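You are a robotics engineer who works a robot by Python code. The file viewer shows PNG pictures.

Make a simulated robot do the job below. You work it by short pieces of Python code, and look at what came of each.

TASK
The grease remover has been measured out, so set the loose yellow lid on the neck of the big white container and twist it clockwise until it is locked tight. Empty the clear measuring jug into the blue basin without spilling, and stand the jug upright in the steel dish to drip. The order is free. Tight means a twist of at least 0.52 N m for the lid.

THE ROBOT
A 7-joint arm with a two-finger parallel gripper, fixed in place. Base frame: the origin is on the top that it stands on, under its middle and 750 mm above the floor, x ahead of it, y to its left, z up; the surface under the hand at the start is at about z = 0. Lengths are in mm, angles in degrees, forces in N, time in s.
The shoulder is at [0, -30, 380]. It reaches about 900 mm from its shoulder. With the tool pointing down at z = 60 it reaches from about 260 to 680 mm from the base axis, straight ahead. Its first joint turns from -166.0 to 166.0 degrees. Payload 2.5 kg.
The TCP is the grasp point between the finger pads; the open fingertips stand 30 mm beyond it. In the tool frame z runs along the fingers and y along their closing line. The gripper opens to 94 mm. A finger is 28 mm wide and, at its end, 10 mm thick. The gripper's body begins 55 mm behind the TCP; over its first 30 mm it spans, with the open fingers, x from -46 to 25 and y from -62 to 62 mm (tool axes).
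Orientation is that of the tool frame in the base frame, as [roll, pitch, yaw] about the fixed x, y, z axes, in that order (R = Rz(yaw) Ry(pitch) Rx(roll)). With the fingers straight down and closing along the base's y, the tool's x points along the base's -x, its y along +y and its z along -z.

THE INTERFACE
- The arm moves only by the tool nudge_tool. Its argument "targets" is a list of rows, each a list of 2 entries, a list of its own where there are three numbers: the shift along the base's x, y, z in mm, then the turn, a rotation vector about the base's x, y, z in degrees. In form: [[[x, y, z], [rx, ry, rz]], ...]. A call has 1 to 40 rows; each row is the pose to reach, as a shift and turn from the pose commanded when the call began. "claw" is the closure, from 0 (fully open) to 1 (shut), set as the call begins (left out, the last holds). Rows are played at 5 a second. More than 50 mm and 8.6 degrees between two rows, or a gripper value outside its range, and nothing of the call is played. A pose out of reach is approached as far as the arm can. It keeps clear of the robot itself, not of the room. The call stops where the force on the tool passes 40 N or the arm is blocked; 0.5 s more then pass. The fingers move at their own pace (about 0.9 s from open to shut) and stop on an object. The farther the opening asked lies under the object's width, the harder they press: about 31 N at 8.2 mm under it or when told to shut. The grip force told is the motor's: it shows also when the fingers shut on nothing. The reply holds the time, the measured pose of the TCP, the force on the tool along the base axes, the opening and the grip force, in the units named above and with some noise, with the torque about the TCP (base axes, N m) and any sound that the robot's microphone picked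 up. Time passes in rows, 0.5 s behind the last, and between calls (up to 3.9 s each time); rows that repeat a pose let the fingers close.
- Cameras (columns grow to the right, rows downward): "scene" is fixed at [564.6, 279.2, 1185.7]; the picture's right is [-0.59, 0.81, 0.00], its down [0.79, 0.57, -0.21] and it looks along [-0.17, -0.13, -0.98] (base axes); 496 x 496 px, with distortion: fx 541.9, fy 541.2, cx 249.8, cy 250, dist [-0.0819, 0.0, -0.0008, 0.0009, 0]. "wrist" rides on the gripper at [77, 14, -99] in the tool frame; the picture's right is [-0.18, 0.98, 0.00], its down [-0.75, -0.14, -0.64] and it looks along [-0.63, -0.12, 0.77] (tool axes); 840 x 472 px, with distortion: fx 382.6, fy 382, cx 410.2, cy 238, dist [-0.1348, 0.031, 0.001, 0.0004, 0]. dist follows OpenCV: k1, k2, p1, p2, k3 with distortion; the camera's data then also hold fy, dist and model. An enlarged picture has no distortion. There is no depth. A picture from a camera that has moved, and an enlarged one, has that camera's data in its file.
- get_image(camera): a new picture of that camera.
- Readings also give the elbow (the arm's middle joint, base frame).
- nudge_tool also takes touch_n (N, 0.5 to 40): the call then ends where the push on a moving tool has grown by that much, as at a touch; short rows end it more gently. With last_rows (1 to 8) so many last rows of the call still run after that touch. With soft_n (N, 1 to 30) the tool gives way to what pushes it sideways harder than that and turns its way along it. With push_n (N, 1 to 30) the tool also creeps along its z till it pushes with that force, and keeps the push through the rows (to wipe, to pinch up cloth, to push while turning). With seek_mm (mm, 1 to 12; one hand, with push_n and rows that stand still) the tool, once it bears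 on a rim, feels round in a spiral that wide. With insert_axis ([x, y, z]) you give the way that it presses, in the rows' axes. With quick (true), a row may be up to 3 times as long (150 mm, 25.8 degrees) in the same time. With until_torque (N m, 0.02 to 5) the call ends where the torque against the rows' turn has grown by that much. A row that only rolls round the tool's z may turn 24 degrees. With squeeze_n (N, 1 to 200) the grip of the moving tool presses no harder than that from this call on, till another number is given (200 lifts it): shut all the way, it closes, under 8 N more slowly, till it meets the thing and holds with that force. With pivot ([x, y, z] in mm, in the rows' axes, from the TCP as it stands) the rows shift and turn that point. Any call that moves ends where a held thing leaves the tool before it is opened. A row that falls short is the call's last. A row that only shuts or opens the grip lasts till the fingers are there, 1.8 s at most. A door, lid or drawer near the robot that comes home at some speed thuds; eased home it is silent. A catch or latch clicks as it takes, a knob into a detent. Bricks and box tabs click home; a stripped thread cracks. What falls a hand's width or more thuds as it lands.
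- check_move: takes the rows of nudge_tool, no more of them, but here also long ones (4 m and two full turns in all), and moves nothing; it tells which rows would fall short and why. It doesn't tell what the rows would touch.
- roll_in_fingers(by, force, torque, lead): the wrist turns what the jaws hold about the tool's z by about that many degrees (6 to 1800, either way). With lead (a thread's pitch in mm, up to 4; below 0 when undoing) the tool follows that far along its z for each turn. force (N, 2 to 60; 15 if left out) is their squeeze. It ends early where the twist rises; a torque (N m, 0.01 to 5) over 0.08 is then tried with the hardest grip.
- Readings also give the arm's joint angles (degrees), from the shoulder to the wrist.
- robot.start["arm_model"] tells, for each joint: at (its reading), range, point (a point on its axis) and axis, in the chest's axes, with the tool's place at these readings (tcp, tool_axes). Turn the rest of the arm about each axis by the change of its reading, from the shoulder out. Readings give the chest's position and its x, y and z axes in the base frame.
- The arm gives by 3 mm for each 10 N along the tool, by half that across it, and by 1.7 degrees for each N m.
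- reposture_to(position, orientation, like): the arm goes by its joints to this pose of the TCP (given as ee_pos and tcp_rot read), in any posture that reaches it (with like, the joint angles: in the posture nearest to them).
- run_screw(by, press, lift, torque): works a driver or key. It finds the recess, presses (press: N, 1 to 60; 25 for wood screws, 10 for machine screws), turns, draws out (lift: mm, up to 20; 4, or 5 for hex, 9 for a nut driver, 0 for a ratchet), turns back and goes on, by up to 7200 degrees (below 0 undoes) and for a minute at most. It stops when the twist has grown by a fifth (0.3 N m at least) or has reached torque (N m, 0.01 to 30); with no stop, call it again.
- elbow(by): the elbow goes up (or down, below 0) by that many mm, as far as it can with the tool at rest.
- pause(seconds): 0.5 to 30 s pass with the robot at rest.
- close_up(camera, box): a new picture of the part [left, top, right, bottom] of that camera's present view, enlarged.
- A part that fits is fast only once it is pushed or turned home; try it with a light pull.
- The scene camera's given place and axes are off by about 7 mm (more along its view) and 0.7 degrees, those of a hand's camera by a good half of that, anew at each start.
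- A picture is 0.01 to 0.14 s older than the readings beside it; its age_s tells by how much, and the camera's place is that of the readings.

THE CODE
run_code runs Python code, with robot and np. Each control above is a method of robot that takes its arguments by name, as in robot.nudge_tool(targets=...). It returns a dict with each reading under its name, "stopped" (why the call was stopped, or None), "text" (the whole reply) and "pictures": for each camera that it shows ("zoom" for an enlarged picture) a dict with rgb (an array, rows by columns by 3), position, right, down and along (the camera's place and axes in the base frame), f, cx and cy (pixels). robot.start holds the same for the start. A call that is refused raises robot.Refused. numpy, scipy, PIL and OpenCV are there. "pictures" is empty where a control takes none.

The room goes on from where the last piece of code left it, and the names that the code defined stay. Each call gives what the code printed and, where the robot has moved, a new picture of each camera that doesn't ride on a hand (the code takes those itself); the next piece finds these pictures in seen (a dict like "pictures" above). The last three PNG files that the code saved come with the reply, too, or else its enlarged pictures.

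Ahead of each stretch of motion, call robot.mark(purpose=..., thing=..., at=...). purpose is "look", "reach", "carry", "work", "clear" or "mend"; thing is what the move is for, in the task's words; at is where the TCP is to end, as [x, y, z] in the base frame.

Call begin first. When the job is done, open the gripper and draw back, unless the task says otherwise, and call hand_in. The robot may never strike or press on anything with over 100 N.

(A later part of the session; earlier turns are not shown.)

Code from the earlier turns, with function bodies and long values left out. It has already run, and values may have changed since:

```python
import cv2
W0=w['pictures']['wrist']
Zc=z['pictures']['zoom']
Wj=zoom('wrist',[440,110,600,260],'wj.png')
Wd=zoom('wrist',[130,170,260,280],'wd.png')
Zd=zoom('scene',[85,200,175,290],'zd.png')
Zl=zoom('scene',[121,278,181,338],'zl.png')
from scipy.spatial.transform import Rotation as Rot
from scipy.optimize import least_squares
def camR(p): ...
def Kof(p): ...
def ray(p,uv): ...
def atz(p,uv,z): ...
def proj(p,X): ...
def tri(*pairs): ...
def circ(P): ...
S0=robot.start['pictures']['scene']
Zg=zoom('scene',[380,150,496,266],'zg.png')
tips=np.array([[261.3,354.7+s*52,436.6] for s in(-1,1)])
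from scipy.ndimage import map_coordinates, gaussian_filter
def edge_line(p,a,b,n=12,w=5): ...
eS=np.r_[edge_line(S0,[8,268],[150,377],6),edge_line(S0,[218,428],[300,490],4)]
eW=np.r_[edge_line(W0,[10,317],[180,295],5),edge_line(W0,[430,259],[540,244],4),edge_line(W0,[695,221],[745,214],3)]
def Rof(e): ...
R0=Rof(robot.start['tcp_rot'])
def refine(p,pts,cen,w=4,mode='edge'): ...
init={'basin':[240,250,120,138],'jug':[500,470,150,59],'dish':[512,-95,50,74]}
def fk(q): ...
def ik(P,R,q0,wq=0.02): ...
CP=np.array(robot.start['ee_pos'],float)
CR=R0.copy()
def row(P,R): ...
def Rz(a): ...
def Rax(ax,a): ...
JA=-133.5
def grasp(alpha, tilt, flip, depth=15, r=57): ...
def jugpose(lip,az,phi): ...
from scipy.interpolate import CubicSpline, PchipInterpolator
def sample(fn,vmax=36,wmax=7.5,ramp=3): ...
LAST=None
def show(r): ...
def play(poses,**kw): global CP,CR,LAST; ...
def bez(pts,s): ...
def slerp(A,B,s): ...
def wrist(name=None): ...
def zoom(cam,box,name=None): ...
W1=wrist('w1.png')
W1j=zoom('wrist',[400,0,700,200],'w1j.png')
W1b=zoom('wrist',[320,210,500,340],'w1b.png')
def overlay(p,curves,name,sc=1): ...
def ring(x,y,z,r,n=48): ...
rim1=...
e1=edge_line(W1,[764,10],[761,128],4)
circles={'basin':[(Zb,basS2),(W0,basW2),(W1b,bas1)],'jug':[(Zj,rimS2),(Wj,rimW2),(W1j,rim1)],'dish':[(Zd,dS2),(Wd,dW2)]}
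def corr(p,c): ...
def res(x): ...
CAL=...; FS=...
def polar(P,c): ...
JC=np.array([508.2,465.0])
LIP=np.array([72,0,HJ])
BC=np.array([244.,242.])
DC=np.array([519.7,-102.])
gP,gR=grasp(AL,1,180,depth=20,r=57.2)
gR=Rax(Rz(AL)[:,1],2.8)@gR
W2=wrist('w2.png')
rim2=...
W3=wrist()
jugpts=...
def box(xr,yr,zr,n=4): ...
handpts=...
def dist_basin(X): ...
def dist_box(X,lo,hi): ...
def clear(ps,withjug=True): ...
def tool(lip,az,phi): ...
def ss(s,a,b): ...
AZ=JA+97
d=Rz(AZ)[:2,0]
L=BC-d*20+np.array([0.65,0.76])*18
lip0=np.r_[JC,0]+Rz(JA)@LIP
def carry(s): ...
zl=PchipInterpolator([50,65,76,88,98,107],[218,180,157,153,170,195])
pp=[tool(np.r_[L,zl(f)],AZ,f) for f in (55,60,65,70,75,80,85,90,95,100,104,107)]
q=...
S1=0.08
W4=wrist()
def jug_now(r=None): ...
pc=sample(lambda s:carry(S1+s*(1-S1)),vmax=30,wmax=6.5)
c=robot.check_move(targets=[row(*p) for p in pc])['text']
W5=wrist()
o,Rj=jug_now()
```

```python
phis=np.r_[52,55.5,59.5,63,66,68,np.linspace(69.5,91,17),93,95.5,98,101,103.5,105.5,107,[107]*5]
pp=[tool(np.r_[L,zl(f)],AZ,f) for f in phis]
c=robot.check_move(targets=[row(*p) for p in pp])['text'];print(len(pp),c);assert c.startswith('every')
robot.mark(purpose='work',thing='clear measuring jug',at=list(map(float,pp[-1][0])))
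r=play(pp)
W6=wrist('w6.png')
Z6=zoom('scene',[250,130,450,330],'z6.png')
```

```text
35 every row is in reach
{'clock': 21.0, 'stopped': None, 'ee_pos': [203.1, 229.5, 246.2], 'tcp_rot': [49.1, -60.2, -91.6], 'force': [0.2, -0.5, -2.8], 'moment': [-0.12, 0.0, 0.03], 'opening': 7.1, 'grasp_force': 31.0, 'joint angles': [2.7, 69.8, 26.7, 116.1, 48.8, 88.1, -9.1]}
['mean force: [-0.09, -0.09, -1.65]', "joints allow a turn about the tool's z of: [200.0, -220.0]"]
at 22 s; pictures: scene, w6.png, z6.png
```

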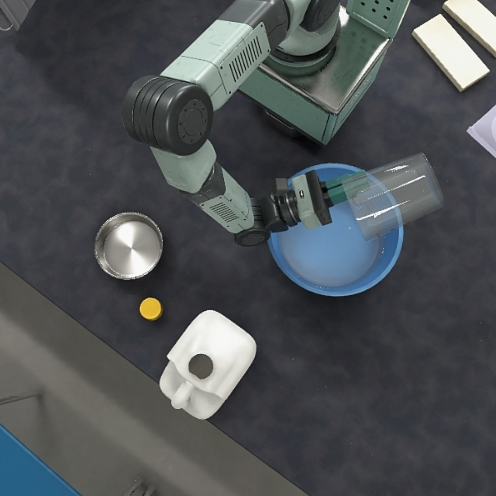

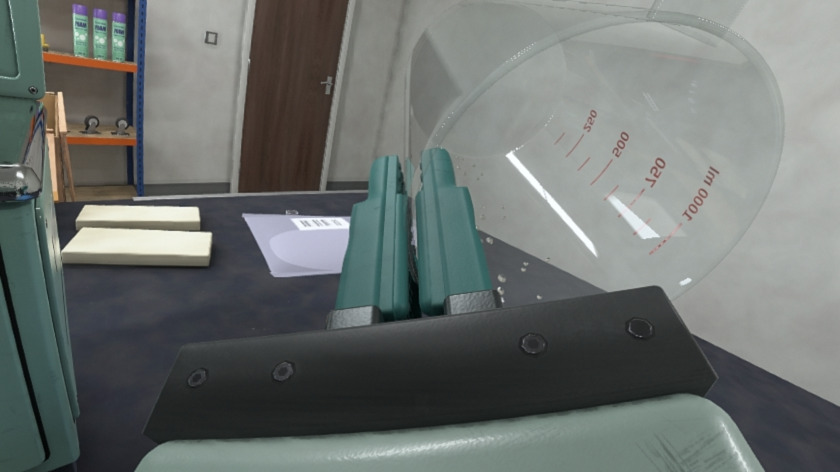

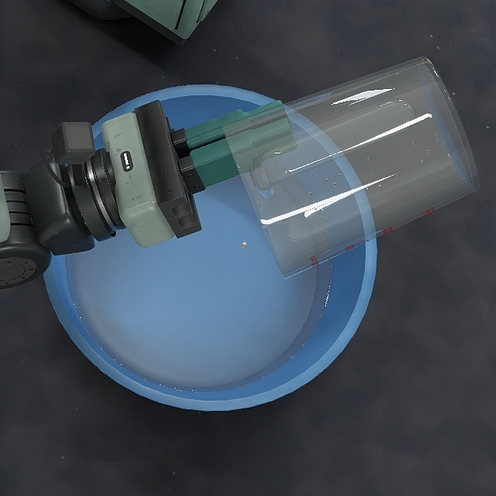

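```python
cW2=corr(W2,CAL)
f2=(np.array([[1322,500],[1385,437],[1255,425],[1309,370],[1152,303],[1183,262],[1446,73]])+.5)/2-.5
f5=(np.array([[1299,507],[1362,446],[1235,433],[1287,378],[1133,312],[1166,268],[1431,94]])+.5)/2-.5
from scipy.optimize import brentq
F=[]
for uv in f2[:6]:
    dd=ray(cW2,uv)[0];g=lambda t:np.linalg.norm((cW2['position']+t*dd)[:2]-JC)-(50.5+9*(cW2['position']+t*dd)[2]/151)
    t0=(150-cW2['position'][2])/dd[2];F.append(cW2['position']+brentq(g,t0,400)*dd)
F.append(atz(cW2,f2[6],143));F=(np.array(F)-np.r_[JC,0])@Rz(JA);print(F)
P5=np.array([169.9,253.6,240.5]);R5=Rof([150.9,-45.0,178.8])
# tool pose from the camera's own data (same noise as the picture)
def toolcam():
    Rs=[];ts=[]
    for p,P,e in ((W0,[261.3,354.7,466.6],[180,0,180]),(W1,[437.2,477.8,229.0],[179.9,0.3,70.6]),(W2,[454.1,484.6,130.9],[177.1,-1.0,70.5]),(W3,[454.4,484.7,131.1],[176.7,-0.9,70.6]),(W4,[443.7,480.6,179.5],[177.4,-1.0,71.5]),(W5,P5,[150.9,-45.0,178.8]),(W6,[203.1,229.5,246.2],[49.1,-60.2,-91.6])):
        R=Rof(e);Rs.append(R.T@camR(p));ts.append(R.T@(p['position']-P))
    print(np.array(ts));return Rot.from_matrix(Rs).mean().as_matrix(),np.median(ts,axis=0)
RTC,TTC=toolcam()
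def toolof(p):
    R=camR(p)@RTC.T;return p['position']-R@TTC,R
rim5=refine(W5,[[435,135],[470,92],[520,51],[580,22],[640,10],[745,37],[775,72],[784,120],[772,185],[745,235],[700,280]],[600,190],3)
P5,R5=toolof(W5);cW5=corr(W5,CAL)
def rj(x):
    Rj=R5@gR.T@Rot.from_rotvec(np.radians(x[3:])).as_matrix();o=P5-Rj@(gP+x[:3])
    a=(proj(cW5,o+F@Rj.T)-f5).ravel()
    dd=ray(cW5,rim5)@Rj;c=(cW5['position']-o)@Rj;X=c+dd*((150.5-c[2])/dd[:,2:3])
    return np.r_[a,(np.linalg.norm(X[:,:2],axis=1)-59.9)*3]
s=least_squares(rj,np.zeros(6),loss='soft_l1');print(s.x,s.fun)
gR2=(gR.T@Rot.from_rotvec(np.radians(s.x[3:])).as_matrix()).T;gP2=gP+s.x[:3]
print('lid',circ(atz(corr(Zl,CAL),[[157,250],[180,195],[243,163],[305,185],[335,250],[305,312],[245,338],[185,315]],22)))
Z6=zoom('scene',[250,130,450,330],'z6.png')
```

```text
[[ 20.57  54.33 127.35]
 [  3.08  58.   127.25]
 [ 20.42  52.65 100.25]
 [  3.47  56.42 101.11]
 [ 18.06  49.79  41.33]
 [  3.99  52.81  41.36]
 [-56.44   7.66 143.  ]]
[[ 76.5   13.2  -98.7 ]
 [ 75.57  14.83 -99.17]
 [ 76.66  13.75 -97.61]
 [ 76.54  14.78 -98.02]
 [ 74.79  16.71 -97.95]
 [ 76.95  13.09 -99.52]
 [ 77.1   12.56 -99.66]]
[-0.28  1.75 -0.04 -0.8  -0.21 -2.28] [-0.49 -0.37 -0.69 -0.18 -0.73 -0.58  0.28  0.47  0.58 -0.92 -0.17  1.28  0.06 -1.97  0.6  -0.28  0.34 -0.63  0.86  0.38  0.23  0.03 -0.2  -0.25
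 -0.28]
lid (array([600.79,  16.29]), np.float64(23.27), np.float64(0.24))
at 22 s; pictures: z6.png
```

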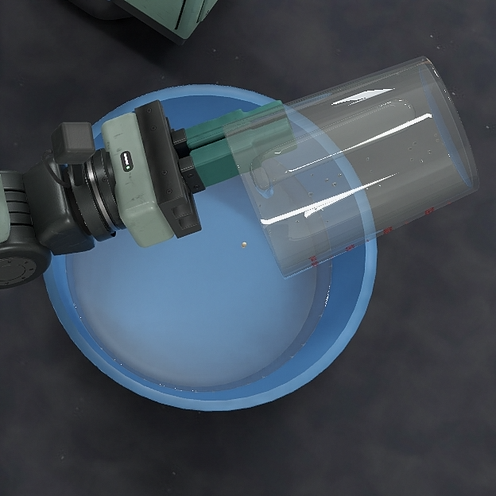

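```python
gP1,gR1=gP.copy(),gR.copy()
AZD=5.
lipD=np.r_[DC,85]+Rz(AZD)@LIP
def back(s):
    lip=bez([np.r_[L,195],np.r_[L,200],np.r_[L-d*10,260],np.r_[L+d*60,370],lipD+[-60,60,90],lipD+[0,0,40],lipD],s)
    t=np.clip(s/0.72,0,1);phi=107*(1-t)**1.6
    o,Rj=jugpose(lip,AZ+(AZD-AZ)*ss(s,0.3,1),phi)
    g=gP1+(gP2-gP1)*s;G=slerp(gR1,gR2,s)
    return o+Rj@g,Rj@G
pb=sample(back,vmax=36,wmax=7.2)
print(len(pb));cl=clear(pb);print(cl.T)
c=robot.check_move(targets=[row(*p) for p in pb])['text'];print(c)
for P,R in pb[::2]:
    Rj=R@gR.T;print(round(np.degrees(np.arccos(Rj[2,2]))),round(np.linalg.norm((P+Rj@(LIP-gP))[:2]-BC)),end=' | ')
assert c.startswith('every') and cl.min()>=22
robot.mark(purpose='carry',thing='clear measuring jug',at=list(map(float,np.r_[DC,18]+Rz(AZD)@gP2)))
r=play(pb)
gP,gR=gP2,gR2
W7=wrist()
Pm,Rm=toolof(W7);Rj=Rm@gR.T;o=Pm-Rj@gP;print(o,Rj[:,2])
overlay(corr(W7,CAL),[o+ring(0,0,151,60,60)@Rj.T,o+ring(0,0,0,50,30)@Rj.T,ring(*DC,48,75.2,60),ring(*DC,18,62.5,40)],'o2.png',2)
Z7=zoom('scene',[60,170,200,330],'z7.png')
```

```text
28
[[ 31.  43.  61.  84. 105. 124. 135. 147. 160. 173. 185. 196. 205. 215. 227. 238. 248. 251. 253. 256. 264. 276. 291. 308. 325. 336. 339. 337.]
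 [133. 128. 122. 112. 103.  94.  82.  72.  65.  68.  78.  91. 105. 104.  78.  59.  59.  61.  60.  68.  91. 117. 148. 180. 211. 232. 242. 244.]
 [ 91.  92.  92.  95. 100. 106. 116. 129. 152. 175. 194. 198. 192. 181. 167. 147. 127. 112.  98.  88.  86.  91. 103. 120. 141. 157. 166. 167.]
 [ 96.  95.  92.  88.  85.  83.  82.  85.  90.  98. 109. 122. 118. 115. 121. 127. 128. 142. 164. 187. 209. 230. 250. 270. 290. 304. 311. 313.]
 [195. 196. 198. 202. 208. 197. 187. 179. 173. 169. 167. 166. 166. 166. 166. 166. 165. 163. 161. 158. 154. 148. 141. 132. 120. 107.  94.  85.]]
every row is in reach
105 26 | 96 26 | 82 26 | 68 22 | 53 16 | 39 37 | 26 86 | 17 144 | 10 205 | 4 267 | 1 329 | 1 390 | 1 450 | 1 479 | {'clock': 27.5, 'stopped': None, 'ee_pos': [546.1, -148.1, 215.2], 'tcp_rot': [176.2, -0.7, -148.8], 'force': [-0.2, 0.5, -2.2], 'moment': [-0.06, -0.07, 0.0], 'opening': 7.1, 'grasp_force': 30.7, 'joint angles': [16.6, 48.1, 5.8, 81.7, -2.5, 53.5, -42.3]}
["joints allow a turn about the tool's z of: [250.0, -160.0]"]
[518.18 -99.3   83.41] [-0.   -0.01  1.  ]
at 28 s; pictures: scene, o2.png, z7.png
```

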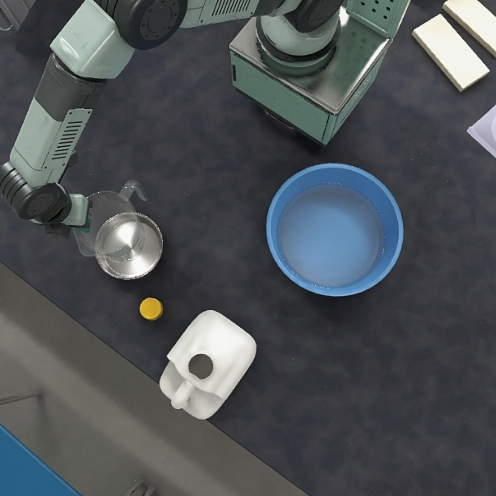

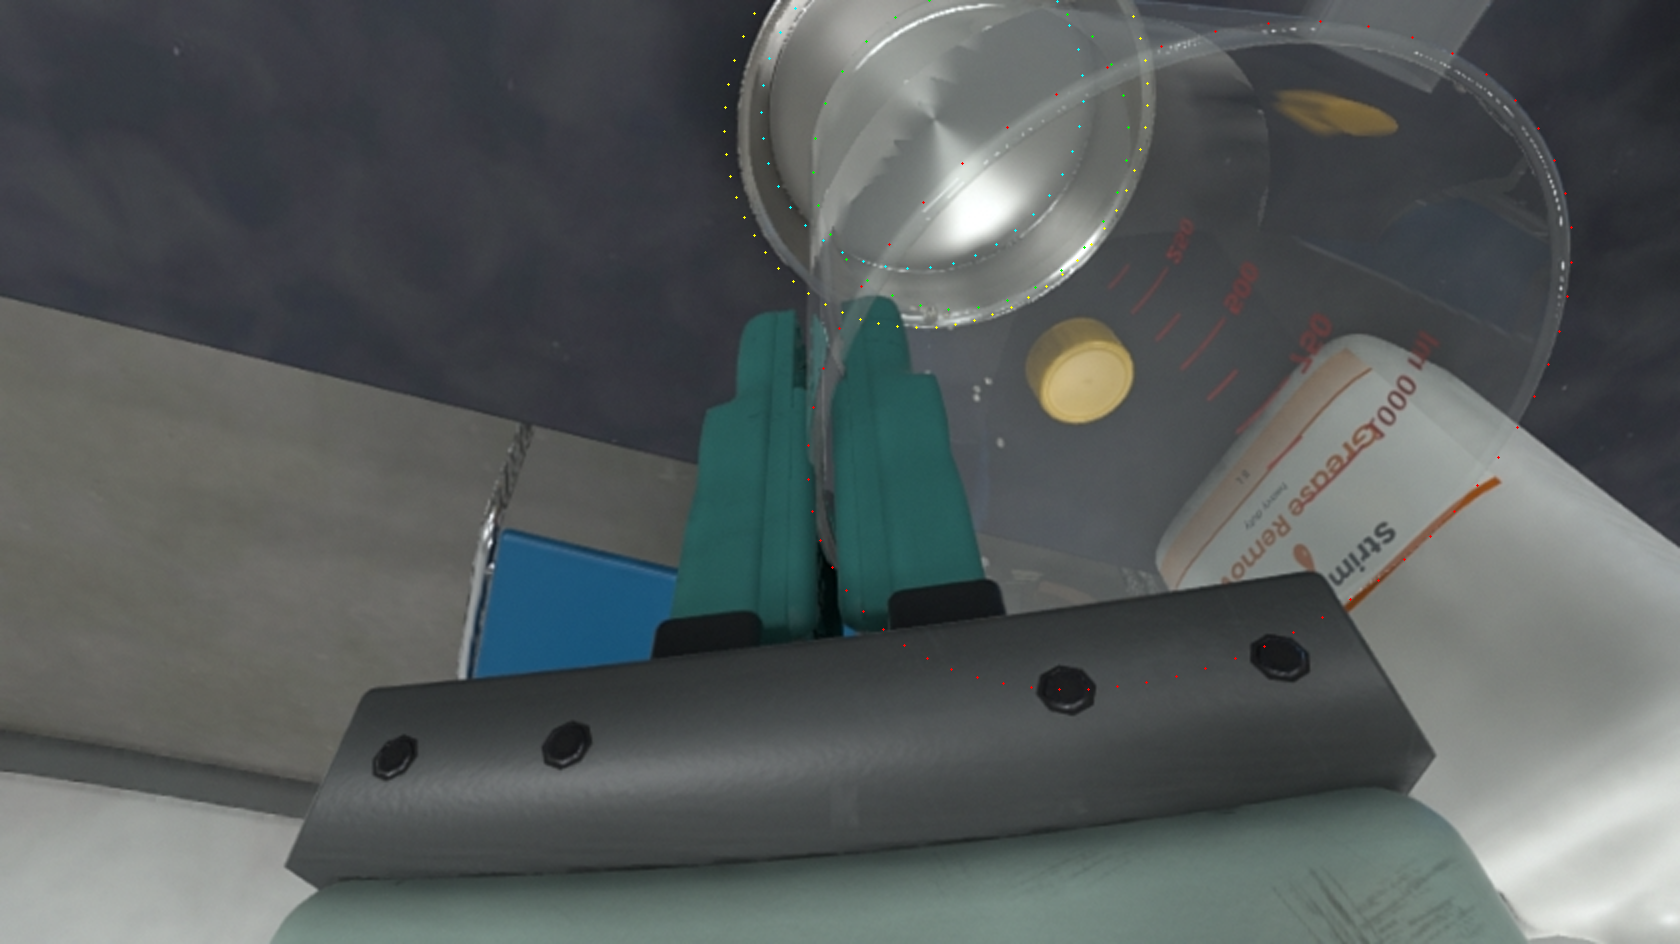

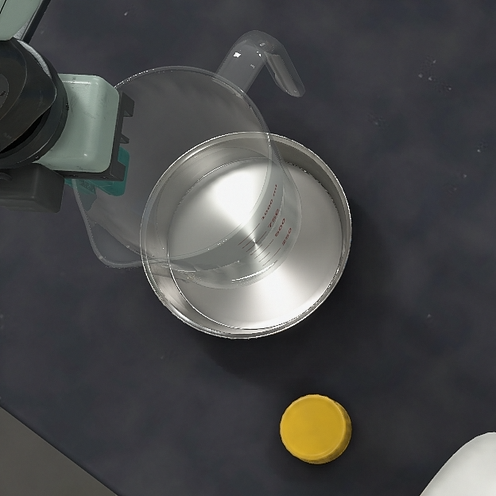

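```python
W7l=zoom('wrist',[490,145,590,225],'w7l.png')
d7=refine(W7,[[369,62],[374,22],[374,98],[392,132],[470,164],[520,148],[556,110],[576,55],[573,18]],[470,65],3)
e7=edge_line(W7,[10,151],[340,230],6)
circles['dish'].append((W7,d7));circles['jug'].append((W2,rim2))
def res(x):
    c=x[:14];r=[c[:2]/4,c[2:3]/8,c[3:6]/0.45,c[6:9]/2.5,c[9:12]/0.27,c[12:14]/FS]
    n=len(circles)
    for i,k in enumerate(circles):
        v=x[14+4*i:18+4*i]
        for p,pts in circles[k]:
            r.append((np.linalg.norm(atz(corr(p,c),pts,v[2])[:,:2]-v[:2],axis=1)-v[3])/0.5)
    d=x[22:26];e=x[14+4*n:]
    for p,uv,s in ((Zd,[258,266],.6),(Wd,[440,220],1.2),(W7,[467.3,59.5],.8)): r.append((atz(corr(p,c),uv,e[0])[:2]-d[:2])/s)
    for p,pts,s in ((S0,eS,0.6),(W0,eW[[0,1,2,3,4,6,7,8]],1.5),(W1,e1,0.7),(W7,e7,0.8)):
        P=atz(corr(p,c),pts,e[3]);r.append((P[:,0]-e[1]-e[2]*P[:,1]/1000)/s)
    r.append(((proj(corr(Zg,c),tips)-[[48,250],[311,423]])/10).ravel())
    r.append([e[3]/3])
    return np.concatenate(r)
for FS in (0.7,0.01):
    x0=np.r_[np.zeros(14),sum(init.values(),[]),3,710,0,0]
    sol=least_squares(res,x0,loss='soft_l1',f_scale=1.5);x=sol.x;CAL=x[:14]
    print('cost',sol.cost,x[:14]);print(x[14:26].reshape(3,4),x[26:])
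print(res(x))
```

```text
cost 37.75821167391012 [-9.07 -3.63 -0.44 -0.37 -0.42  0.24 -2.87  1.9  -2.38  0.21  0.57  0.18  0.66  0.43]
[[244.89 242.61 100.07 141.39]
 [507.72 464.42 145.93  60.05]
 [519.47 -98.56  44.04  74.52]] [ 14.26 719.79  -1.94  -3.41]
cost 41.287456291023034 [-10.34  -4.56   4.74  -0.38  -0.36   0.25  -3.29   2.1   -1.9    0.23   0.61   0.16   0.     0.  ]
[[244.08 242.39 100.12 141.77]
 [507.45 464.55 146.21  60.07]
 [519.09 -99.14  44.75  74.62]] [ 15.01 719.81  -1.56  -2.64]
[-2.58 -1.14  0.59 -0.85 -0.8   0.56 -1.32  0.84 -0.76  0.84  2.24  0.61  0.03  0.13 -0.74 -0.7  -0.09 -0.53  0.63 -0.17  0.3  -0.29  0.01 -0.54
 -0.47 -0.29  0.21  0.51  0.87  0.22  0.25  0.16 -0.08 -0.53 -0.1   0.2   0.26  0.29  0.29  0.36  0.17 -0.23 -1.01 -0.3  -0.28 -0.11 -0.16 -0.11
 -0.45 -0.6  -0.75 -0.62 -0.05  0.05  0.61  0.32  0.19  0.6   0.53  0.47  1.17  6.4  -0.07 -0.13 -0.7  -0.95  0.02  0.61 -0.91  1.1   1.11  0.88
  0.88  0.47 -0.39 -1.   -1.31 -1.54  0.47  0.23  0.45  0.25  0.13  0.17 -0.11 -0.26 -0.08  0.27  0.06  0.37  0.36 -0.01  0.29  0.18  0.01  0.66
  0.74 -0.03 -0.06  0.61  0.83  0.81 -1.5  -0.65 -1.31 -0.29 -1.23  0.35 -0.46 -0.92 -0.73  0.25  0.35  0.19  0.24  0.06  0.82 -0.17  0.03 -0.
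  0.06  0.23  0.13 -0.01 -0.29 -0.16  0.05  0.37 -0.18 -0.23 -0.55 -0.58  0.09 -0.86 -2.06  1.08  0.63  0.25 -0.15  0.39  0.33  0.   -0.19 -0.32
 -0.22  2.29 -2.08  1.86 -2.33 -0.88]
at 28 s; pictures: w7l.png
```

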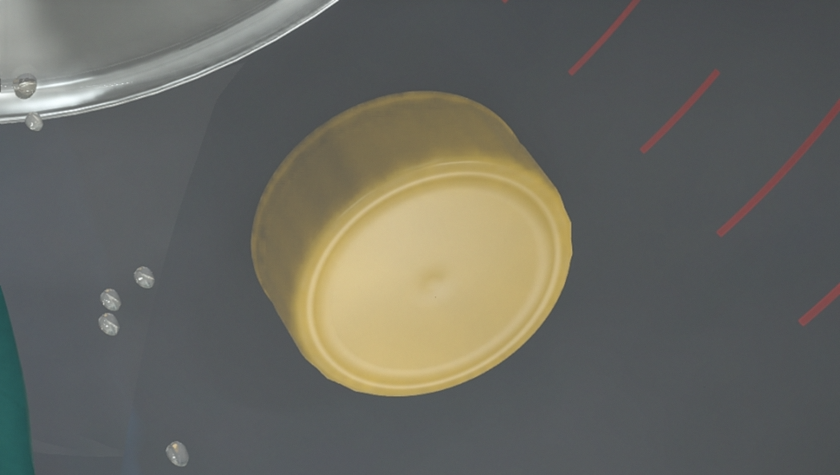

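```python
DC=np.array([519.2,-99.])
P0=CP.copy()
dz=np.r_[np.arange(5,61,5),np.arange(62.5,88,2.5)]
ps=[(P0+[0,-1.5*min(1,z/30),-z],CR) for z in dz]
r=play(ps,touch_n=2.5)
W8=wrist('w8.png')
Pm,Rm=toolof(W8);Rj=Rm@gR.T;o=Pm-Rj@gP;print(o,Rj[:,2],jug_now()[0])
Z8=zoom('scene',[60,170,200,330],'z7.png')
```

```text
{'clock': 31.7, 'stopped': "stopped in row 18: the force on the tool changed by as much as was asked; the commanded pose now lies on the row's line, as far along as the tool got", 'ee_pos': [546.6, -151.6, 143.0], 'tcp_rot': [176.2, -0.7, -148.9], 'force': [0.2, -0.7, -1.9], 'moment': [-0.07, -0.05, 0.01], 'opening': 7.1, 'grasp_force': 31.7, 'joint angles': [16.7, 55.2, 5.4, 81.5, -3.0, 46.6, -42.4]}
["joints allow a turn about the tool's z of: [250.0, -160.0]", "stopped in row 18: the force on the tool changed by as much as was asked; the commanded pose now lies on the row's line, as far along as the tool got"]
[ 518.72 -103.56   13.37] [-0.   -0.01  1.  ] [ 519.59 -102.64   12.22]
at 32 s; pictures: scene, w8.png, z7.png
```

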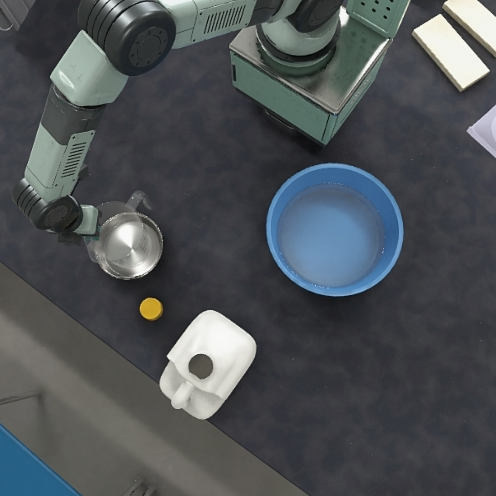

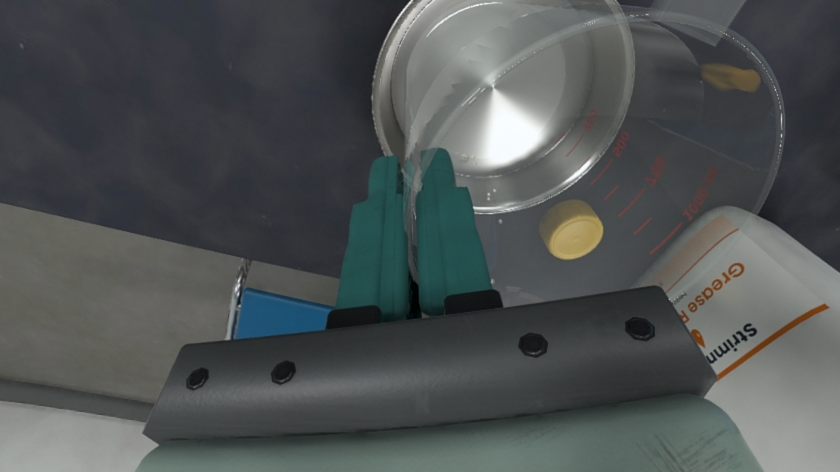

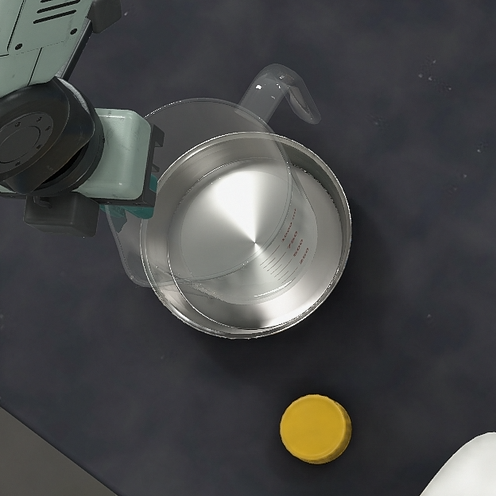

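```python
W8l=zoom('wrist',[515,185,630,275],'w8l.png')
r=play([(CP+[0,0,-1.5],CR)]*3)
```

```text
{'clock': 32.5, 'stopped': None, 'ee_pos': [547.4, -151.4, 144.7], 'tcp_rot': [176.0, -0.8, -148.9], 'force': [0.4, -0.1, 3.5], 'moment': [0.0, 0.1, -0.02], 'opening': 7.1, 'grasp_force': 30.8, 'joint angles': [16.7, 55.4, 5.4, 81.1, -3.0, 47.0, -42.4]}
['mean force: [0.5, -0.28, 2.25]', "joints allow a turn about the tool's z of: [250.0, -160.0]"]
at 33 s; pictures: scene, w8l.png
```

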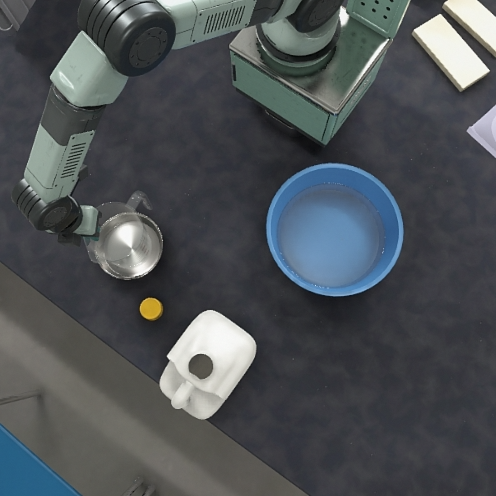

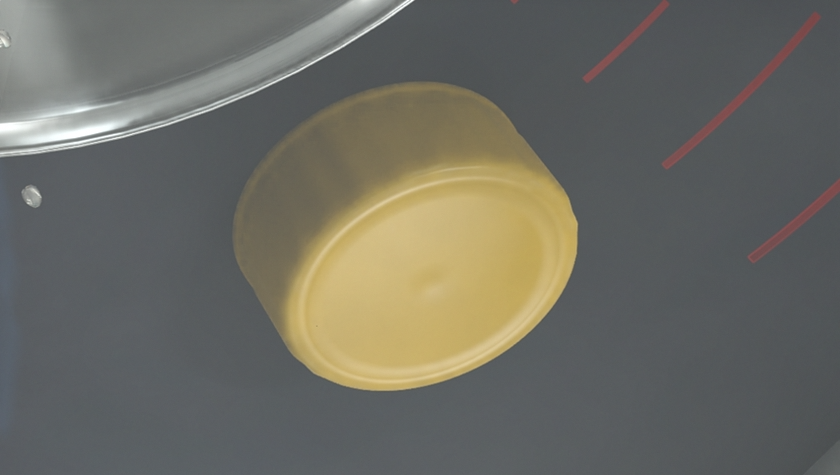

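```python
print(tri((corr(W7l,CAL),[434,282]),(corr(W8l,CAL),[432,283]),(corr(Zl,CAL),[244,250])))
bot8=[[233,235],[245,185],[290,130],[350,94],[420,82],[470,90],[505,117]]
top8=[[577,235],[560,295],[510,345],[450,379],[390,391],[340,385],[305,366]]
for z in (-3,0): print('bottom',z,circ(atz(corr(W8l,CAL),bot8,z)),circ(atz(corr(Zl,CAL),[[348,255],[340,295],[310,330],[265,348],[335,215]],z)))
for z in (16,18,20,22,24): print('top',z,circ(atz(corr(W8l,CAL),top8,z)),circ(atz(corr(Zl,CAL),[[157,250],[165,215],[180,193],[210,171],[243,163],[165,290],[185,318]],z)))
nkS=[[219,275],[232,245],[262,231],[292,244],[305,275],[292,306],[262,320],[232,306]]
for z in (250,270,290,310): print('neck',z,circ(atz(corr(Zc,CAL),nkS,z)))
for z in (200,230): print('body',atz(corr(Zc,CAL),[[147,243],[260,97],[305,86],[440,182],[445,235],[335,390],[130,360],[245,452]],z)[:,:2].T)
def Ryaw(a): return Rz(a+180)@R0   # tool x at azimuth a
for z in (300,320,340,360,380): print(z,robot.check_move(targets=[row([600,18,250],Ryaw(-34)),row([620,205,z],Ryaw(10))])['text'][:120])
```

```text
(array([599.98,  18.58,  23.11]), [np.float64(0.73), np.float64(0.81), np.float64(0.18)])
bottom -3 (array([602.59,  21.19]), np.float64(23.76), np.float64(0.1)) (array([600.22,  18.77]), np.float64(23.04), np.float64(0.14))
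bottom 0 (array([601.11,  18.67]), np.float64(23.48), np.float64(0.1)) (array([600.13,  19.4 ]), np.float64(22.98), np.float64(0.14))
top 16 (array([604.09,  23.5 ]), np.float64(23.45), np.float64(0.14)) (array([600. ,  17.1]), np.float64(23.19), np.float64(0.09))
top 18 (array([603.  ,  21.67]), np.float64(23.24), np.float64(0.14)) (array([599.94,  17.53]), np.float64(23.15), np.float64(0.09))
top 20 (array([601.92,  19.83]), np.float64(23.04), np.float64(0.14)) (array([599.88,  17.96]), np.float64(23.11), np.float64(0.09))
top 22 (array([600.84,  17.99]), np.float64(22.84), np.float64(0.14)) (array([599.82,  18.39]), np.float64(23.07), np.float64(0.09))
top 24 (array([599.76,  16.16]), np.float64(22.63), np.float64(0.14)) (array([599.77,  18.82]), np.float64(23.03), np.float64(0.09))
neck 250 (array([620.85, 197.36]), np.float64(21.51), np.float64(0.24))
neck 270 (array([619.68, 198.87]), np.float64(21.05), np.float64(0.23))
neck 290 (array([618.5 , 200.38]), np.float64(20.59), np.float64(0.23))
neck 310 (array([617.33, 201.88]), np.float64(20.12), np.float64(0.22))
body [[646.07 549.19 530.28 529.41 550.45 648.51 698.98 700.75]
 [133.95 136.45 152.66 241.67 259.99 259.55 163.34 240.01]]
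body [[643.63 549.71 531.37 530.54 550.93 646.   694.93 696.64]
 [138.04 140.46 156.18 242.47 260.23 259.8  166.53 240.85]]
300 every row is in reach
320 every row is in reach
340 every row is in reach
360 every row is in reach
380 every row is in reach
at 33 s; pictures: scene
```

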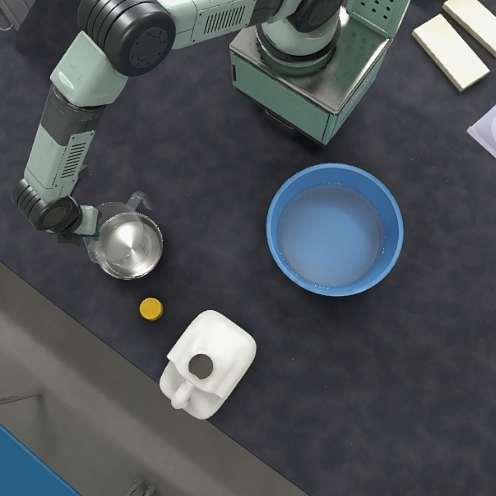

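```python
LC=np.array([600.3,18.5]);JD=np.array([519.5,-102.5])
jp=np.r_[np.concatenate([ring(0,0,z,50+10*z/151,72) for z in np.linspace(0,151,20)]),[[72,0,151],[68,10,151],[68,-10,151]],[[-100,0,z] for z in range(20,151,10)]]@Rz(AZD).T+np.r_[JD,14]
jp=np.r_[jp,ring(*DC,47,75,72)]
def clear2(ps,op=66):
    o=[]
    for P,R in ps:
        X=(jp-P)@R
        f=min(dist_box(X,[-14,op/2,-55],[14,op/2+20,30]).min(),dist_box(X,[-14,-op/2-20,-55],[14,-op/2,30]).min())
        b=min(dist_box(X,[-27,-64,-260],[27,64,-55]).min(),dist_box(X,[-70,-20,-140],[0,20,-55]).min(),dist_box(X,[0,-15,-135],[105,45,-75]).min())
        o.append([f,b,dist_box(P+handpts@R.T,[525,130,0],[710,268,310]).min(),P[2]])
    return np.array(o).round().T
P0,Rs=CP.copy(),CR.copy();YL=-34.
Pl=np.r_[LC,80.]
def hop(s):
    xy=P0[:2]+(LC+[5,7]-P0[:2])*ss(s,0.2,0.72)-np.array([5,7])*ss(s,0.72,1)
    z=bez([[P0[2]],[290],[300],[Pl[2]]],s)[0]
    return np.r_[xy,z],slerp(Rs,Ryaw(YL),ss(s,0.17,0.85))
ph=sample(hop,vmax=34,wmax=8.2,ramp=2)
print(len(ph));print(clear2(ph))
c=robot.check_move(targets=[row(*p) for p in ph])['text'];print(c)
assert c.startswith('every') and clear2(ph)[:3].min()>=15
robot.mark(purpose='clear',thing='clear measuring jug',at=list(map(float,P0)))
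r=play([(CP,CR)],claw=0.7)
robot.mark(purpose='reach',thing='yellow lid',at=[600.3,18.5,34.])
r=play(ph,claw=0.3)
W9=wrist('w9.png');print(toolof(W9)[0],CP)
Z9=zoom('scene',[60,170,200,330],'z7.png')
```

```text
22
[[ 30.  28.  29.  39.  44.  48.  51.  53.  56.  56.  54.  52.  50.  49.  47.  45.  41.  39.  36.  33.  20.  15.]
 [ 42.  64.  97. 119. 127. 132. 136. 137. 138. 139. 138. 136. 133. 127. 121. 113.  99.  74.  43.  22.  22.  22.]
 [216. 216. 216. 209. 196. 184. 165. 147. 131. 116. 102.  85.  71.  59.  51.  43.  39.  38.  41.  43.  43.  43.]
 [152. 174. 207. 229. 238. 244. 247. 249. 250. 249. 248. 245. 242. 236. 229. 219. 204. 178. 146. 113.  91.  80.]]
every row is in reach
{'clock': 34.1, 'stopped': None, 'ee_pos': [547.3, -151.4, 144.7], 'tcp_rot': [176.1, -0.7, -148.9], 'force': [-0.6, -0.3, -0.6], 'moment': [-0.02, -0.01, -0.02], 'opening': 28.0, 'grasp_force': 0.0, 'joint angles': [16.6, 55.4, 5.4, 81.2, -3.0, 46.9, -42.4]}
['mean force: [-0.02, 0.21, -0.02]', "joints allow a turn about the tool's z of: [250.0, -160.0]"]
{'clock': 38.9, 'stopped': None, 'ee_pos': [599.9, 18.1, 81.9], 'tcp_rot': [-179.8, 0.1, -33.8], 'force': [0.4, 0.3, 0.3], 'moment': [-0.02, -0.02, -0.02], 'opening': 66.2, 'grasp_force': 0.0, 'joint angles': [9.2, 68.9, 25.7, 70.0, -32.7, 48.1, -122.4]}
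["joints allow a turn about the tool's z of: [350.0, -60.0]"]
[600.08  16.59  82.07] [600.3  18.5  80. ]
at 39 s; pictures: scene, w9.png, z7.png
```

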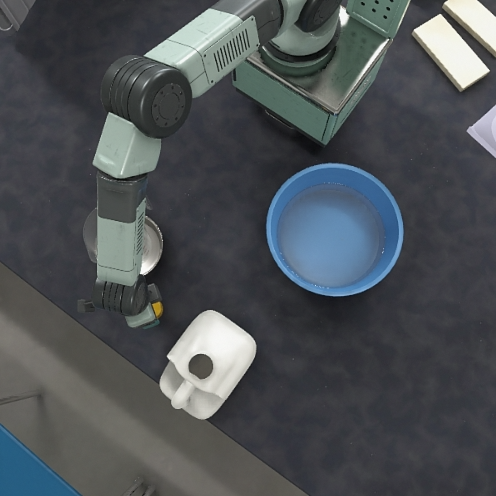

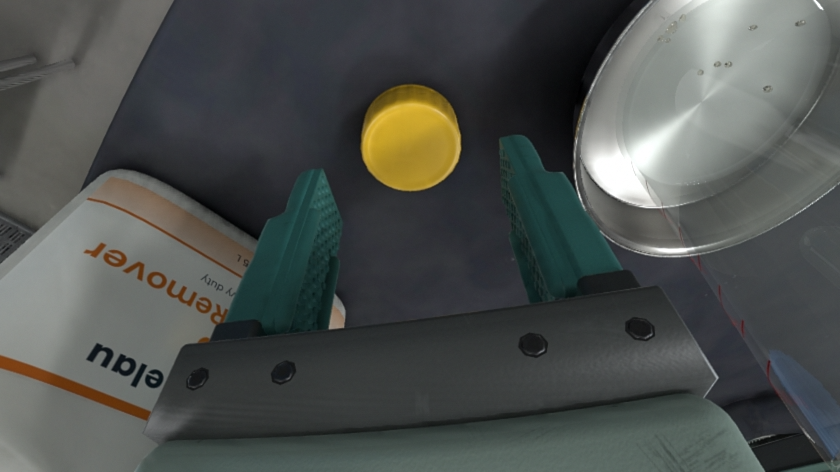

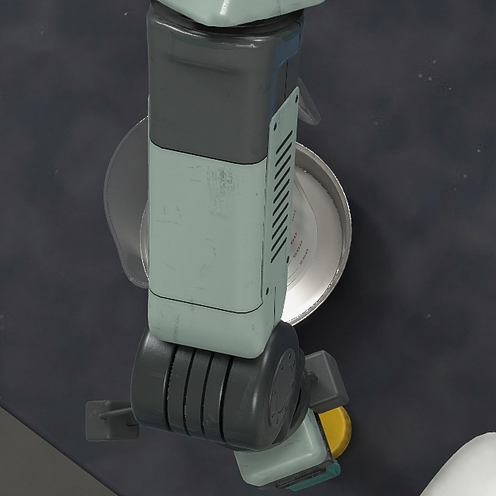

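```python
W9l=zoom('wrist',[340,70,480,205],'w9l.png')
def ymask(p):
    a=p['rgb'].astype(float);v=(a[...,0]+a[...,1])/2-a[...,2]
    m=(v>28).astype(np.uint8);cs,_=cv2.findContours(m,cv2.RETR_EXTERNAL,cv2.CHAIN_APPROX_NONE)
    return max(cs,key=cv2.contourArea)[:,0].astype(float)
def silres(p,pts,rings):
    h=cv2.convexHull(np.concatenate([proj(p,r_) for r_ in rings]).astype(np.float32),returnPoints=False)[:,0]
    H=np.concatenate([proj(p,r_) for r_ in rings])[h];E=np.roll(H,-1,0)-H;N=np.c_[E[:,1],-E[:,0]];N/=np.linalg.norm(N,axis=1,keepdims=True)+1e-12
    if ((H.mean(0)-H)*N).sum(1).mean()>0:N=-N
    return (pts@N.T-(H*N).sum(1)).max(1)
lidobs=[]
for p in (W9l,W8l,W7l,Zl):
    c_=ymask(p);lidobs.append((p,c_[::len(c_)//16]))
circles['jug'][2]=(W1j,np.delete(rim1,0,0)) if False else circles['jug'][2]
e9=edge_line(W9,[170,6],[128,85],3,4)
# each wrist shot gets its own small pose noise
shots=[(W0,Wj,Wd),(W1,W1j,W1b),(W2,),(W7,W7l),(W8l,),(W9,W9l)]
for i,g in enumerate(shots):
    for p in g:p['shot']=i
NS=len(shots)
def res2(x):
    c=x[:14];dn=x[35:].reshape(NS,6)
    def C(p):
        if 'shot' in p:
            cc=c.copy();cc[6:12]+=dn[p['shot']];return corr(p,cc)
        return corr(p,c)
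    r=[c[:2]/4,c[2:3]/8,c[3:6]/0.45,c[6:9]/2.5,c[9:12]/0.27,c[12:14]/FS,(dn/[.7,.7,.7,.08,.08,.08]).ravel()]
    for i,k in enumerate(circles):
        v=x[14+4*i:18+4*i]
        for p,pts in circles[k]: r.append((np.linalg.norm(atz(C(p),pts,v[2])[:,:2]-v[:2],axis=1)-v[3])/0.5)
    d=x[22:26];e=x[26:30];l=x[30:35]
    for p,uv,s in ((Zd,[258,266],.6),(Wd,[440,220],1.2),(W7,[467.3,59.5],.6),(W9,[708,96],.6)): r.append((atz(C(p),uv,e[0])[:2]-d[:2])/s)
    for p,pts,s in ((S0,eS,0.6),(W0,eW[[0,1,2,3,4,6,7,8]],1.5),(W1,e1,0.6),(W7,e7,0.6),(W9,e9,0.5)):
        P=atz(C(p),pts,e[3]);r.append((P[:,0]-e[1]-e[2]*P[:,1]/1000)/s)
    for p,pts in lidobs:
        k=np.linalg.norm(p['position']-[600,18,10])/p['f']
        r.append(silres(C(p),pts,[ring(l[0],l[1],e[3],l[3]),ring(l[0],l[1],l[2],l[4])])*k/0.3)
    r.append([e[3]/2])
    return np.concatenate(r)
FS=0.3
sol=least_squares(res2,np.r_[x[:30],600,18,21,23.3,23,np.zeros(NS*6)],loss='soft_l1',f_scale=1.5);x2=sol.x;CAL=x2[:14]
sd=np.sqrt(np.diag(np.linalg.inv(sol.jac.T@sol.jac)))
print(sol.cost,x2[:14],sd[:14]);print(x2[14:26].reshape(3,4),x2[26:30],x2[30:35],sd[30:35]);print(x2[35:].reshape(NS,6))
```

```text
231.86015412720008 [-9.14  3.87  2.39 -0.02 -0.38  0.13 -4.07 -0.26 -1.26  0.02  0.75  0.15  0.31 -0.26] [3.59 3.26 4.19 0.16 0.18 0.12 0.74 1.17 1.46 0.1  0.1  0.12 0.35 0.22]
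[[243.9  243.34  98.25 141.84]
 [507.78 466.17 145.36  59.74]
 [519.9  -98.67  42.12  74.86]] [ 11.6  718.64  -2.4   -0.12] [600.19  20.08  19.59  23.57  23.45] [0.56 0.54 1.61 0.12 0.12]
[[ 0.12 -0.62  0.18  0.01  0.07  0.05]
 [-0.24 -0.49  0.18  0.02  0.    0.02]
 [ 0.54  0.5  -0.25 -0.    0.02  0.01]
 [-0.04  0.82 -0.03 -0.02 -0.02 -0.16]
 [-0.34 -0.11 -1.43 -0.01  0.01  0.  ]
 [-0.22 -0.04  0.87 -0.   -0.04  0.04]]
at 39 s; pictures: w9l.png
```

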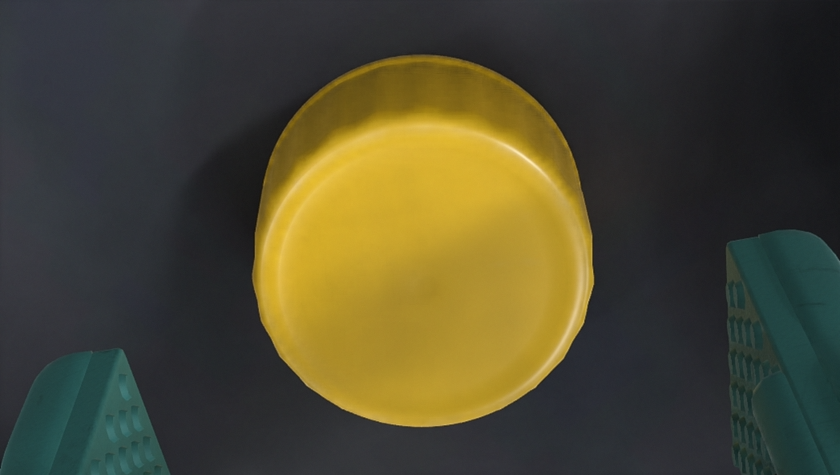

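```python
rr=res2(x2);n=sum(len(a[1]) for a in lidobs);print(rr[-n-1:]);print(np.where(abs(rr[:-n-1])>2.5)[0],rr[:-n-1][abs(rr[:-n-1])>2.5],len(rr)-n-1)
def ymask(p,th=18):
    a=gaussian_filter(p['rgb'].astype(float),(1,1,0));v=(a[...,0]+a[...,1])/2-a[...,2]
    mx=cv2.dilate(v,np.ones((11,11)));mn=cv2.erode(v,np.ones((11,11)))
    m=((v>(mx+mn)/2)&(mx>th)|(mn>th)).astype(np.uint8);m=cv2.morphologyEx(m,cv2.MORPH_CLOSE,np.ones((5,5)))
    cs,_=cv2.findContours(m,cv2.RETR_EXTERNAL,cv2.CHAIN_APPROX_NONE)
    return max(cs,key=cv2.contourArea)[:,0].astype(float)
lidobs=[]
for p in (W9l,W8l,W7l,Zl):
    c_=ymask(p);lidobs.append((p,c_[::len(c_)//16]))
sol=least_squares(res2,x2,loss='cauchy',f_scale=2);x2=sol.x;CAL=x2[:14]
sd=np.sqrt(np.diag(np.linalg.inv(sol.jac.T@sol.jac)))
print(sol.cost,x2[:14],sd[:14]);print(x2[14:26].reshape(3,4),x2[26:30],x2[30:35],sd[30:35]);print(x2[35:].reshape(NS,6))
rr=res2(x2);n=sum(len(a[1]) for a in lidobs);print(rr[-n-1:]);print(np.where(abs(rr[:-n-1])>2.5)[0],rr[:-n-1][abs(rr[:-n-1])>2.5])
```

```text
[  0.3    0.23   0.43   0.24  -1.49   0.21   0.45   0.77   0.57   0.23   0.08  -0.85   0.2    0.36   0.12   0.07   0.12   2.74   2.23  -1.11 -10.12
 -15.7  -25.9  -43.16 -19.66   1.59  -0.51  -0.4   -0.5   -1.17  -2.98  -0.85   1.13   2.24   0.66  -0.37  -1.26  -0.72   0.54   0.8   -0.24  -0.31
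   0.16   0.68   1.41   0.39  -0.57  -0.32  -0.62   0.12   0.31   0.29   0.58   0.17   0.56   0.13   0.34   0.04  -0.24   0.56  -0.48  -0.19  -0.13
   0.22   0.46   0.93   0.4    0.42  -0.06]
[ 10  97 154] [ 2.77  5.93 -3.89] 186
48.991106394567474 [-10.82   2.49   2.21  -0.07  -0.3    0.26  -3.31  -0.22  -1.45   0.06   0.68   0.24   0.28  -0.2 ] [3.87 3.15 4.24 0.16 0.19 0.12 0.73 1.18 1.46 0.1  0.1  0.12 0.35 0.22]
[[243.82 243.59  98.29 141.92]
 [508.33 465.9  145.27  59.79]
 [519.15 -98.99  42.23  74.84]] [ 11.62 718.38  -0.11  -0.35] [599.73  19.35  20.3   23.59  23.12] [0.53 0.53 1.62 0.11 0.12]
[[-0.05 -0.3   0.12 -0.01  0.04  0.05]
 [-0.4  -0.41  0.07  0.01  0.    0.02]
 [ 0.47  0.37 -0.21 -0.    0.01  0.01]
 [-0.49  0.41 -0.25 -0.   -0.06 -0.17]
 [ 0.31 -0.1  -0.12  0.01  0.03 -0.  ]
 [-0.05  0.02  0.28 -0.   -0.01  0.03]]
[-0.09 -0.36  0.47  0.61 -0.71  0.28  0.19 -0.04 -0.11 -0.11  0.09 -0.26  0.7   0.29  0.06 -0.36 -0.23  0.25 -0.39 -0.45 -0.71  0.04  1.13  0.69
 -0.59 -0.49  0.27  0.18  0.31 -0.62 -0.93  0.84  0.58  0.36 -0.07 -0.58 -0.66 -0.35  0.57  0.3   0.35 -0.42  0.01  0.47  0.63  0.03 -0.33  0.4
  0.17 -0.2  -0.5   0.88  0.05  0.04  0.29  0.05 -0.14 -0.96 -0.07 -0.13 -0.06 -0.61 -0.06  0.01  0.12  0.4  -0.87 -0.18]
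[  0  10  97 154 172] [-2.71  2.52  6.16 -5.11 -2.53]
at 39 s; pictures: none, as the robot has not moved
```

```python
CP=np.array([600.0,17.0,81.9]);P0=CP.copy();Pt=np.array([599.7,19.4,34.5])
r=play(sample(lambda s:(bez([P0,Pt+[0,0,20],Pt],s),CR),vmax=20))
Wa=wrist();print(toolof(Wa)[0],CP)
assert not r['stopped'] and abs(r['force'][2])<3
r=play([(CP,CR)],claw=1.0)
W10=wrist('w10.png');print(toolof(W10)[0],CP)
W10l=zoom('wrist',[310,120,530,280],'w10l.png')
```

```text
{'clock': 40.5, 'stopped': None, 'ee_pos': [600.8, 21.6, 31.7], 'tcp_rot': [-179.8, 0.1, -33.8], 'force': [-0.5, -0.4, -0.2], 'moment': [0.03, 0.0, -0.02], 'opening': 66.2, 'grasp_force': 0.1, 'joint angles': [7.9, 74.9, 24.4, 66.2, -33.8, 45.4, -122.2]}
["joints allow a turn about the tool's z of: [340.0, -60.0]"]
[601.47  19.62  32.45] [599.7  19.4  34.5]
{'clock': 41.6, 'stopped': None, 'ee_pos': [600.8, 21.6, 31.7], 'tcp_rot': [-179.8, 0.1, -33.8], 'force': [-1.5, 0.1, -0.2], 'moment': [-0.02, -0.02, -0.03], 'opening': 46.2, 'grasp_force': 30.5, 'joint angles': [7.9, 74.9, 24.4, 66.3, -33.8, 45.4, -122.2]}
['mean force: [0.02, -0.11, -0.06]', "joints allow a turn about the tool's z of: [340.0, -60.0]"]
[601.49  19.61  32.43] [599.7  19.4  34.5]
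at 42 s; pictures: scene, w10.png, w10l.png
```

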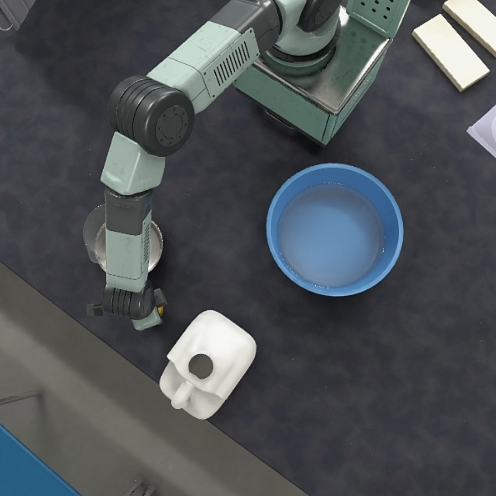

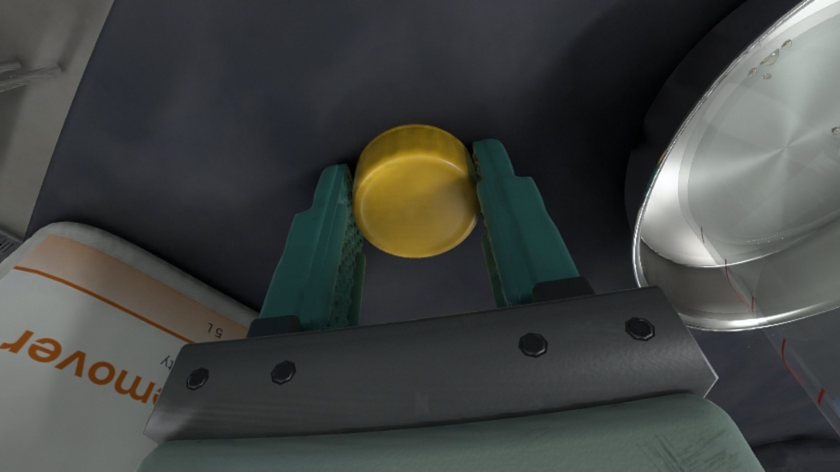

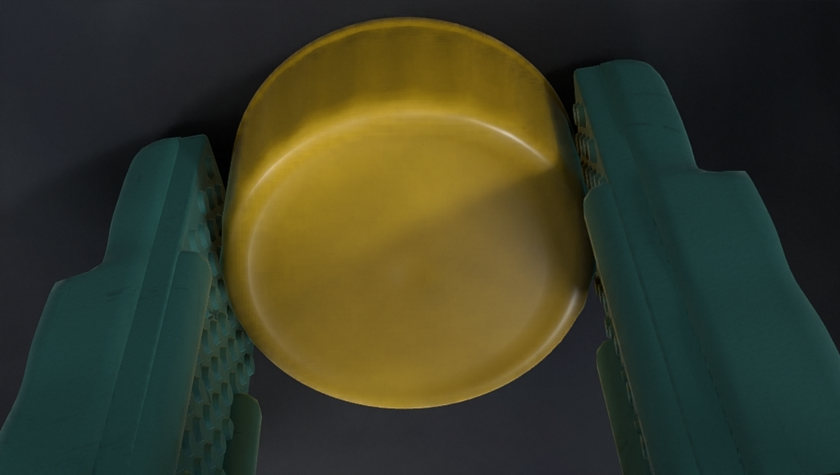

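```python
def intool(p):
    q=dict(p);q['position']=TTC;q['right'],q['down'],q['along']=RTC.T;return corr(q,CAL)
def fitlid(p):
    c_=ymask(p);c_=c_[(c_[:,0]>255)&(c_[:,0]<545)][::8]
    s=least_squares(lambda v:silres(intool(p),c_,[ring(v[0],v[1],v[2],23.59,96),ring(v[0],v[1],v[2]-20.65,23.12,96)]),[0,0,32.],loss='soft_l1');return s.x,s.fun.std()
print(fitlid(W10l),TTC)
P0,Rs=CP.copy(),CR.copy();Pn=np.array([592,188,378.]);YN=12
def up(s):
    return bez([P0,P0+[0,0,200],P0+[-5,0,350],[590,30,395],[588,110,385],Pn],s),slerp(Rs,Ryaw(YN),ss(s,0.1,0.9))
pu=sample(up,vmax=38,ramp=3)
print(len(pu));print(clear2(pu,46));print(np.array([dist_box(P+box((-25,25),(-45,45),(-55,33))@R.T,[525,130,0],[710,268,310]).min() for P,R in pu]).round())
c=robot.check_move(targets=[row(*p) for p in pu])['text'];print(c)
assert c.startswith('every') and clear2(pu,46)[:3].min()>=15
robot.mark(purpose='carry',thing='yellow lid',at=[619.,200.,310.])
r=play(pu)
W11=wrist('w11.png');print(toolof(W11)[0],CP)
W11l=zoom('wrist',[310,120,530,280]);print(fitlid(W11l))
W11n=zoom('wrist',[270,10,510,160],'w11n.png')
```

```text
(array([-0.96, -0.24, 32.03]), np.float64(0.4502256724003781)) [ 76.54  13.75 -98.7 ]
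17
[[ 25.  25.  29.  43.  43.  44.  65.  96. 129. 158. 181. 199. 216. 234. 250. 261. 267.]
 [ 22.  22.  22.  29.  61.  98. 135. 172. 207. 236. 257. 273. 285. 296. 306. 313. 317.]
 [ 42.  42.  42.  42.  42.  41.  39.  44.  68.  92. 110. 122. 128. 128. 126. 124. 123.]
 [ 44.  63.  91. 129. 167. 205. 243. 280. 315. 344. 364. 377. 383. 383. 381. 379. 378.]]
[59. 59. 59. 59. 59. 58. 57. 54. 50. 43. 39. 38. 40. 40. 38. 36. 35.]
every row is in reach
{'clock': 45.4, 'stopped': None, 'ee_pos': [592.9, 190.1, 376.8], 'tcp_rot': [-179.8, -0.2, 12.1], 'force': [0.5, 1.3, 0.1], 'moment': [-0.02, 0.0, 0.01], 'opening': 46.2, 'grasp_force': 30.6, 'joint angles': [-5.3, 54.7, 41.2, 46.9, -32.3, 86.7, -158.1]}
["joints allow a turn about the tool's z of: [350.0, -20.0]"]
[594.11 188.45 376.91] [592. 188. 378.]
(array([-0.9 , -0.26, 31.94]), np.float64(1.1616582595197096))
at 45 s; pictures: scene, w11.png, w11n.png
```

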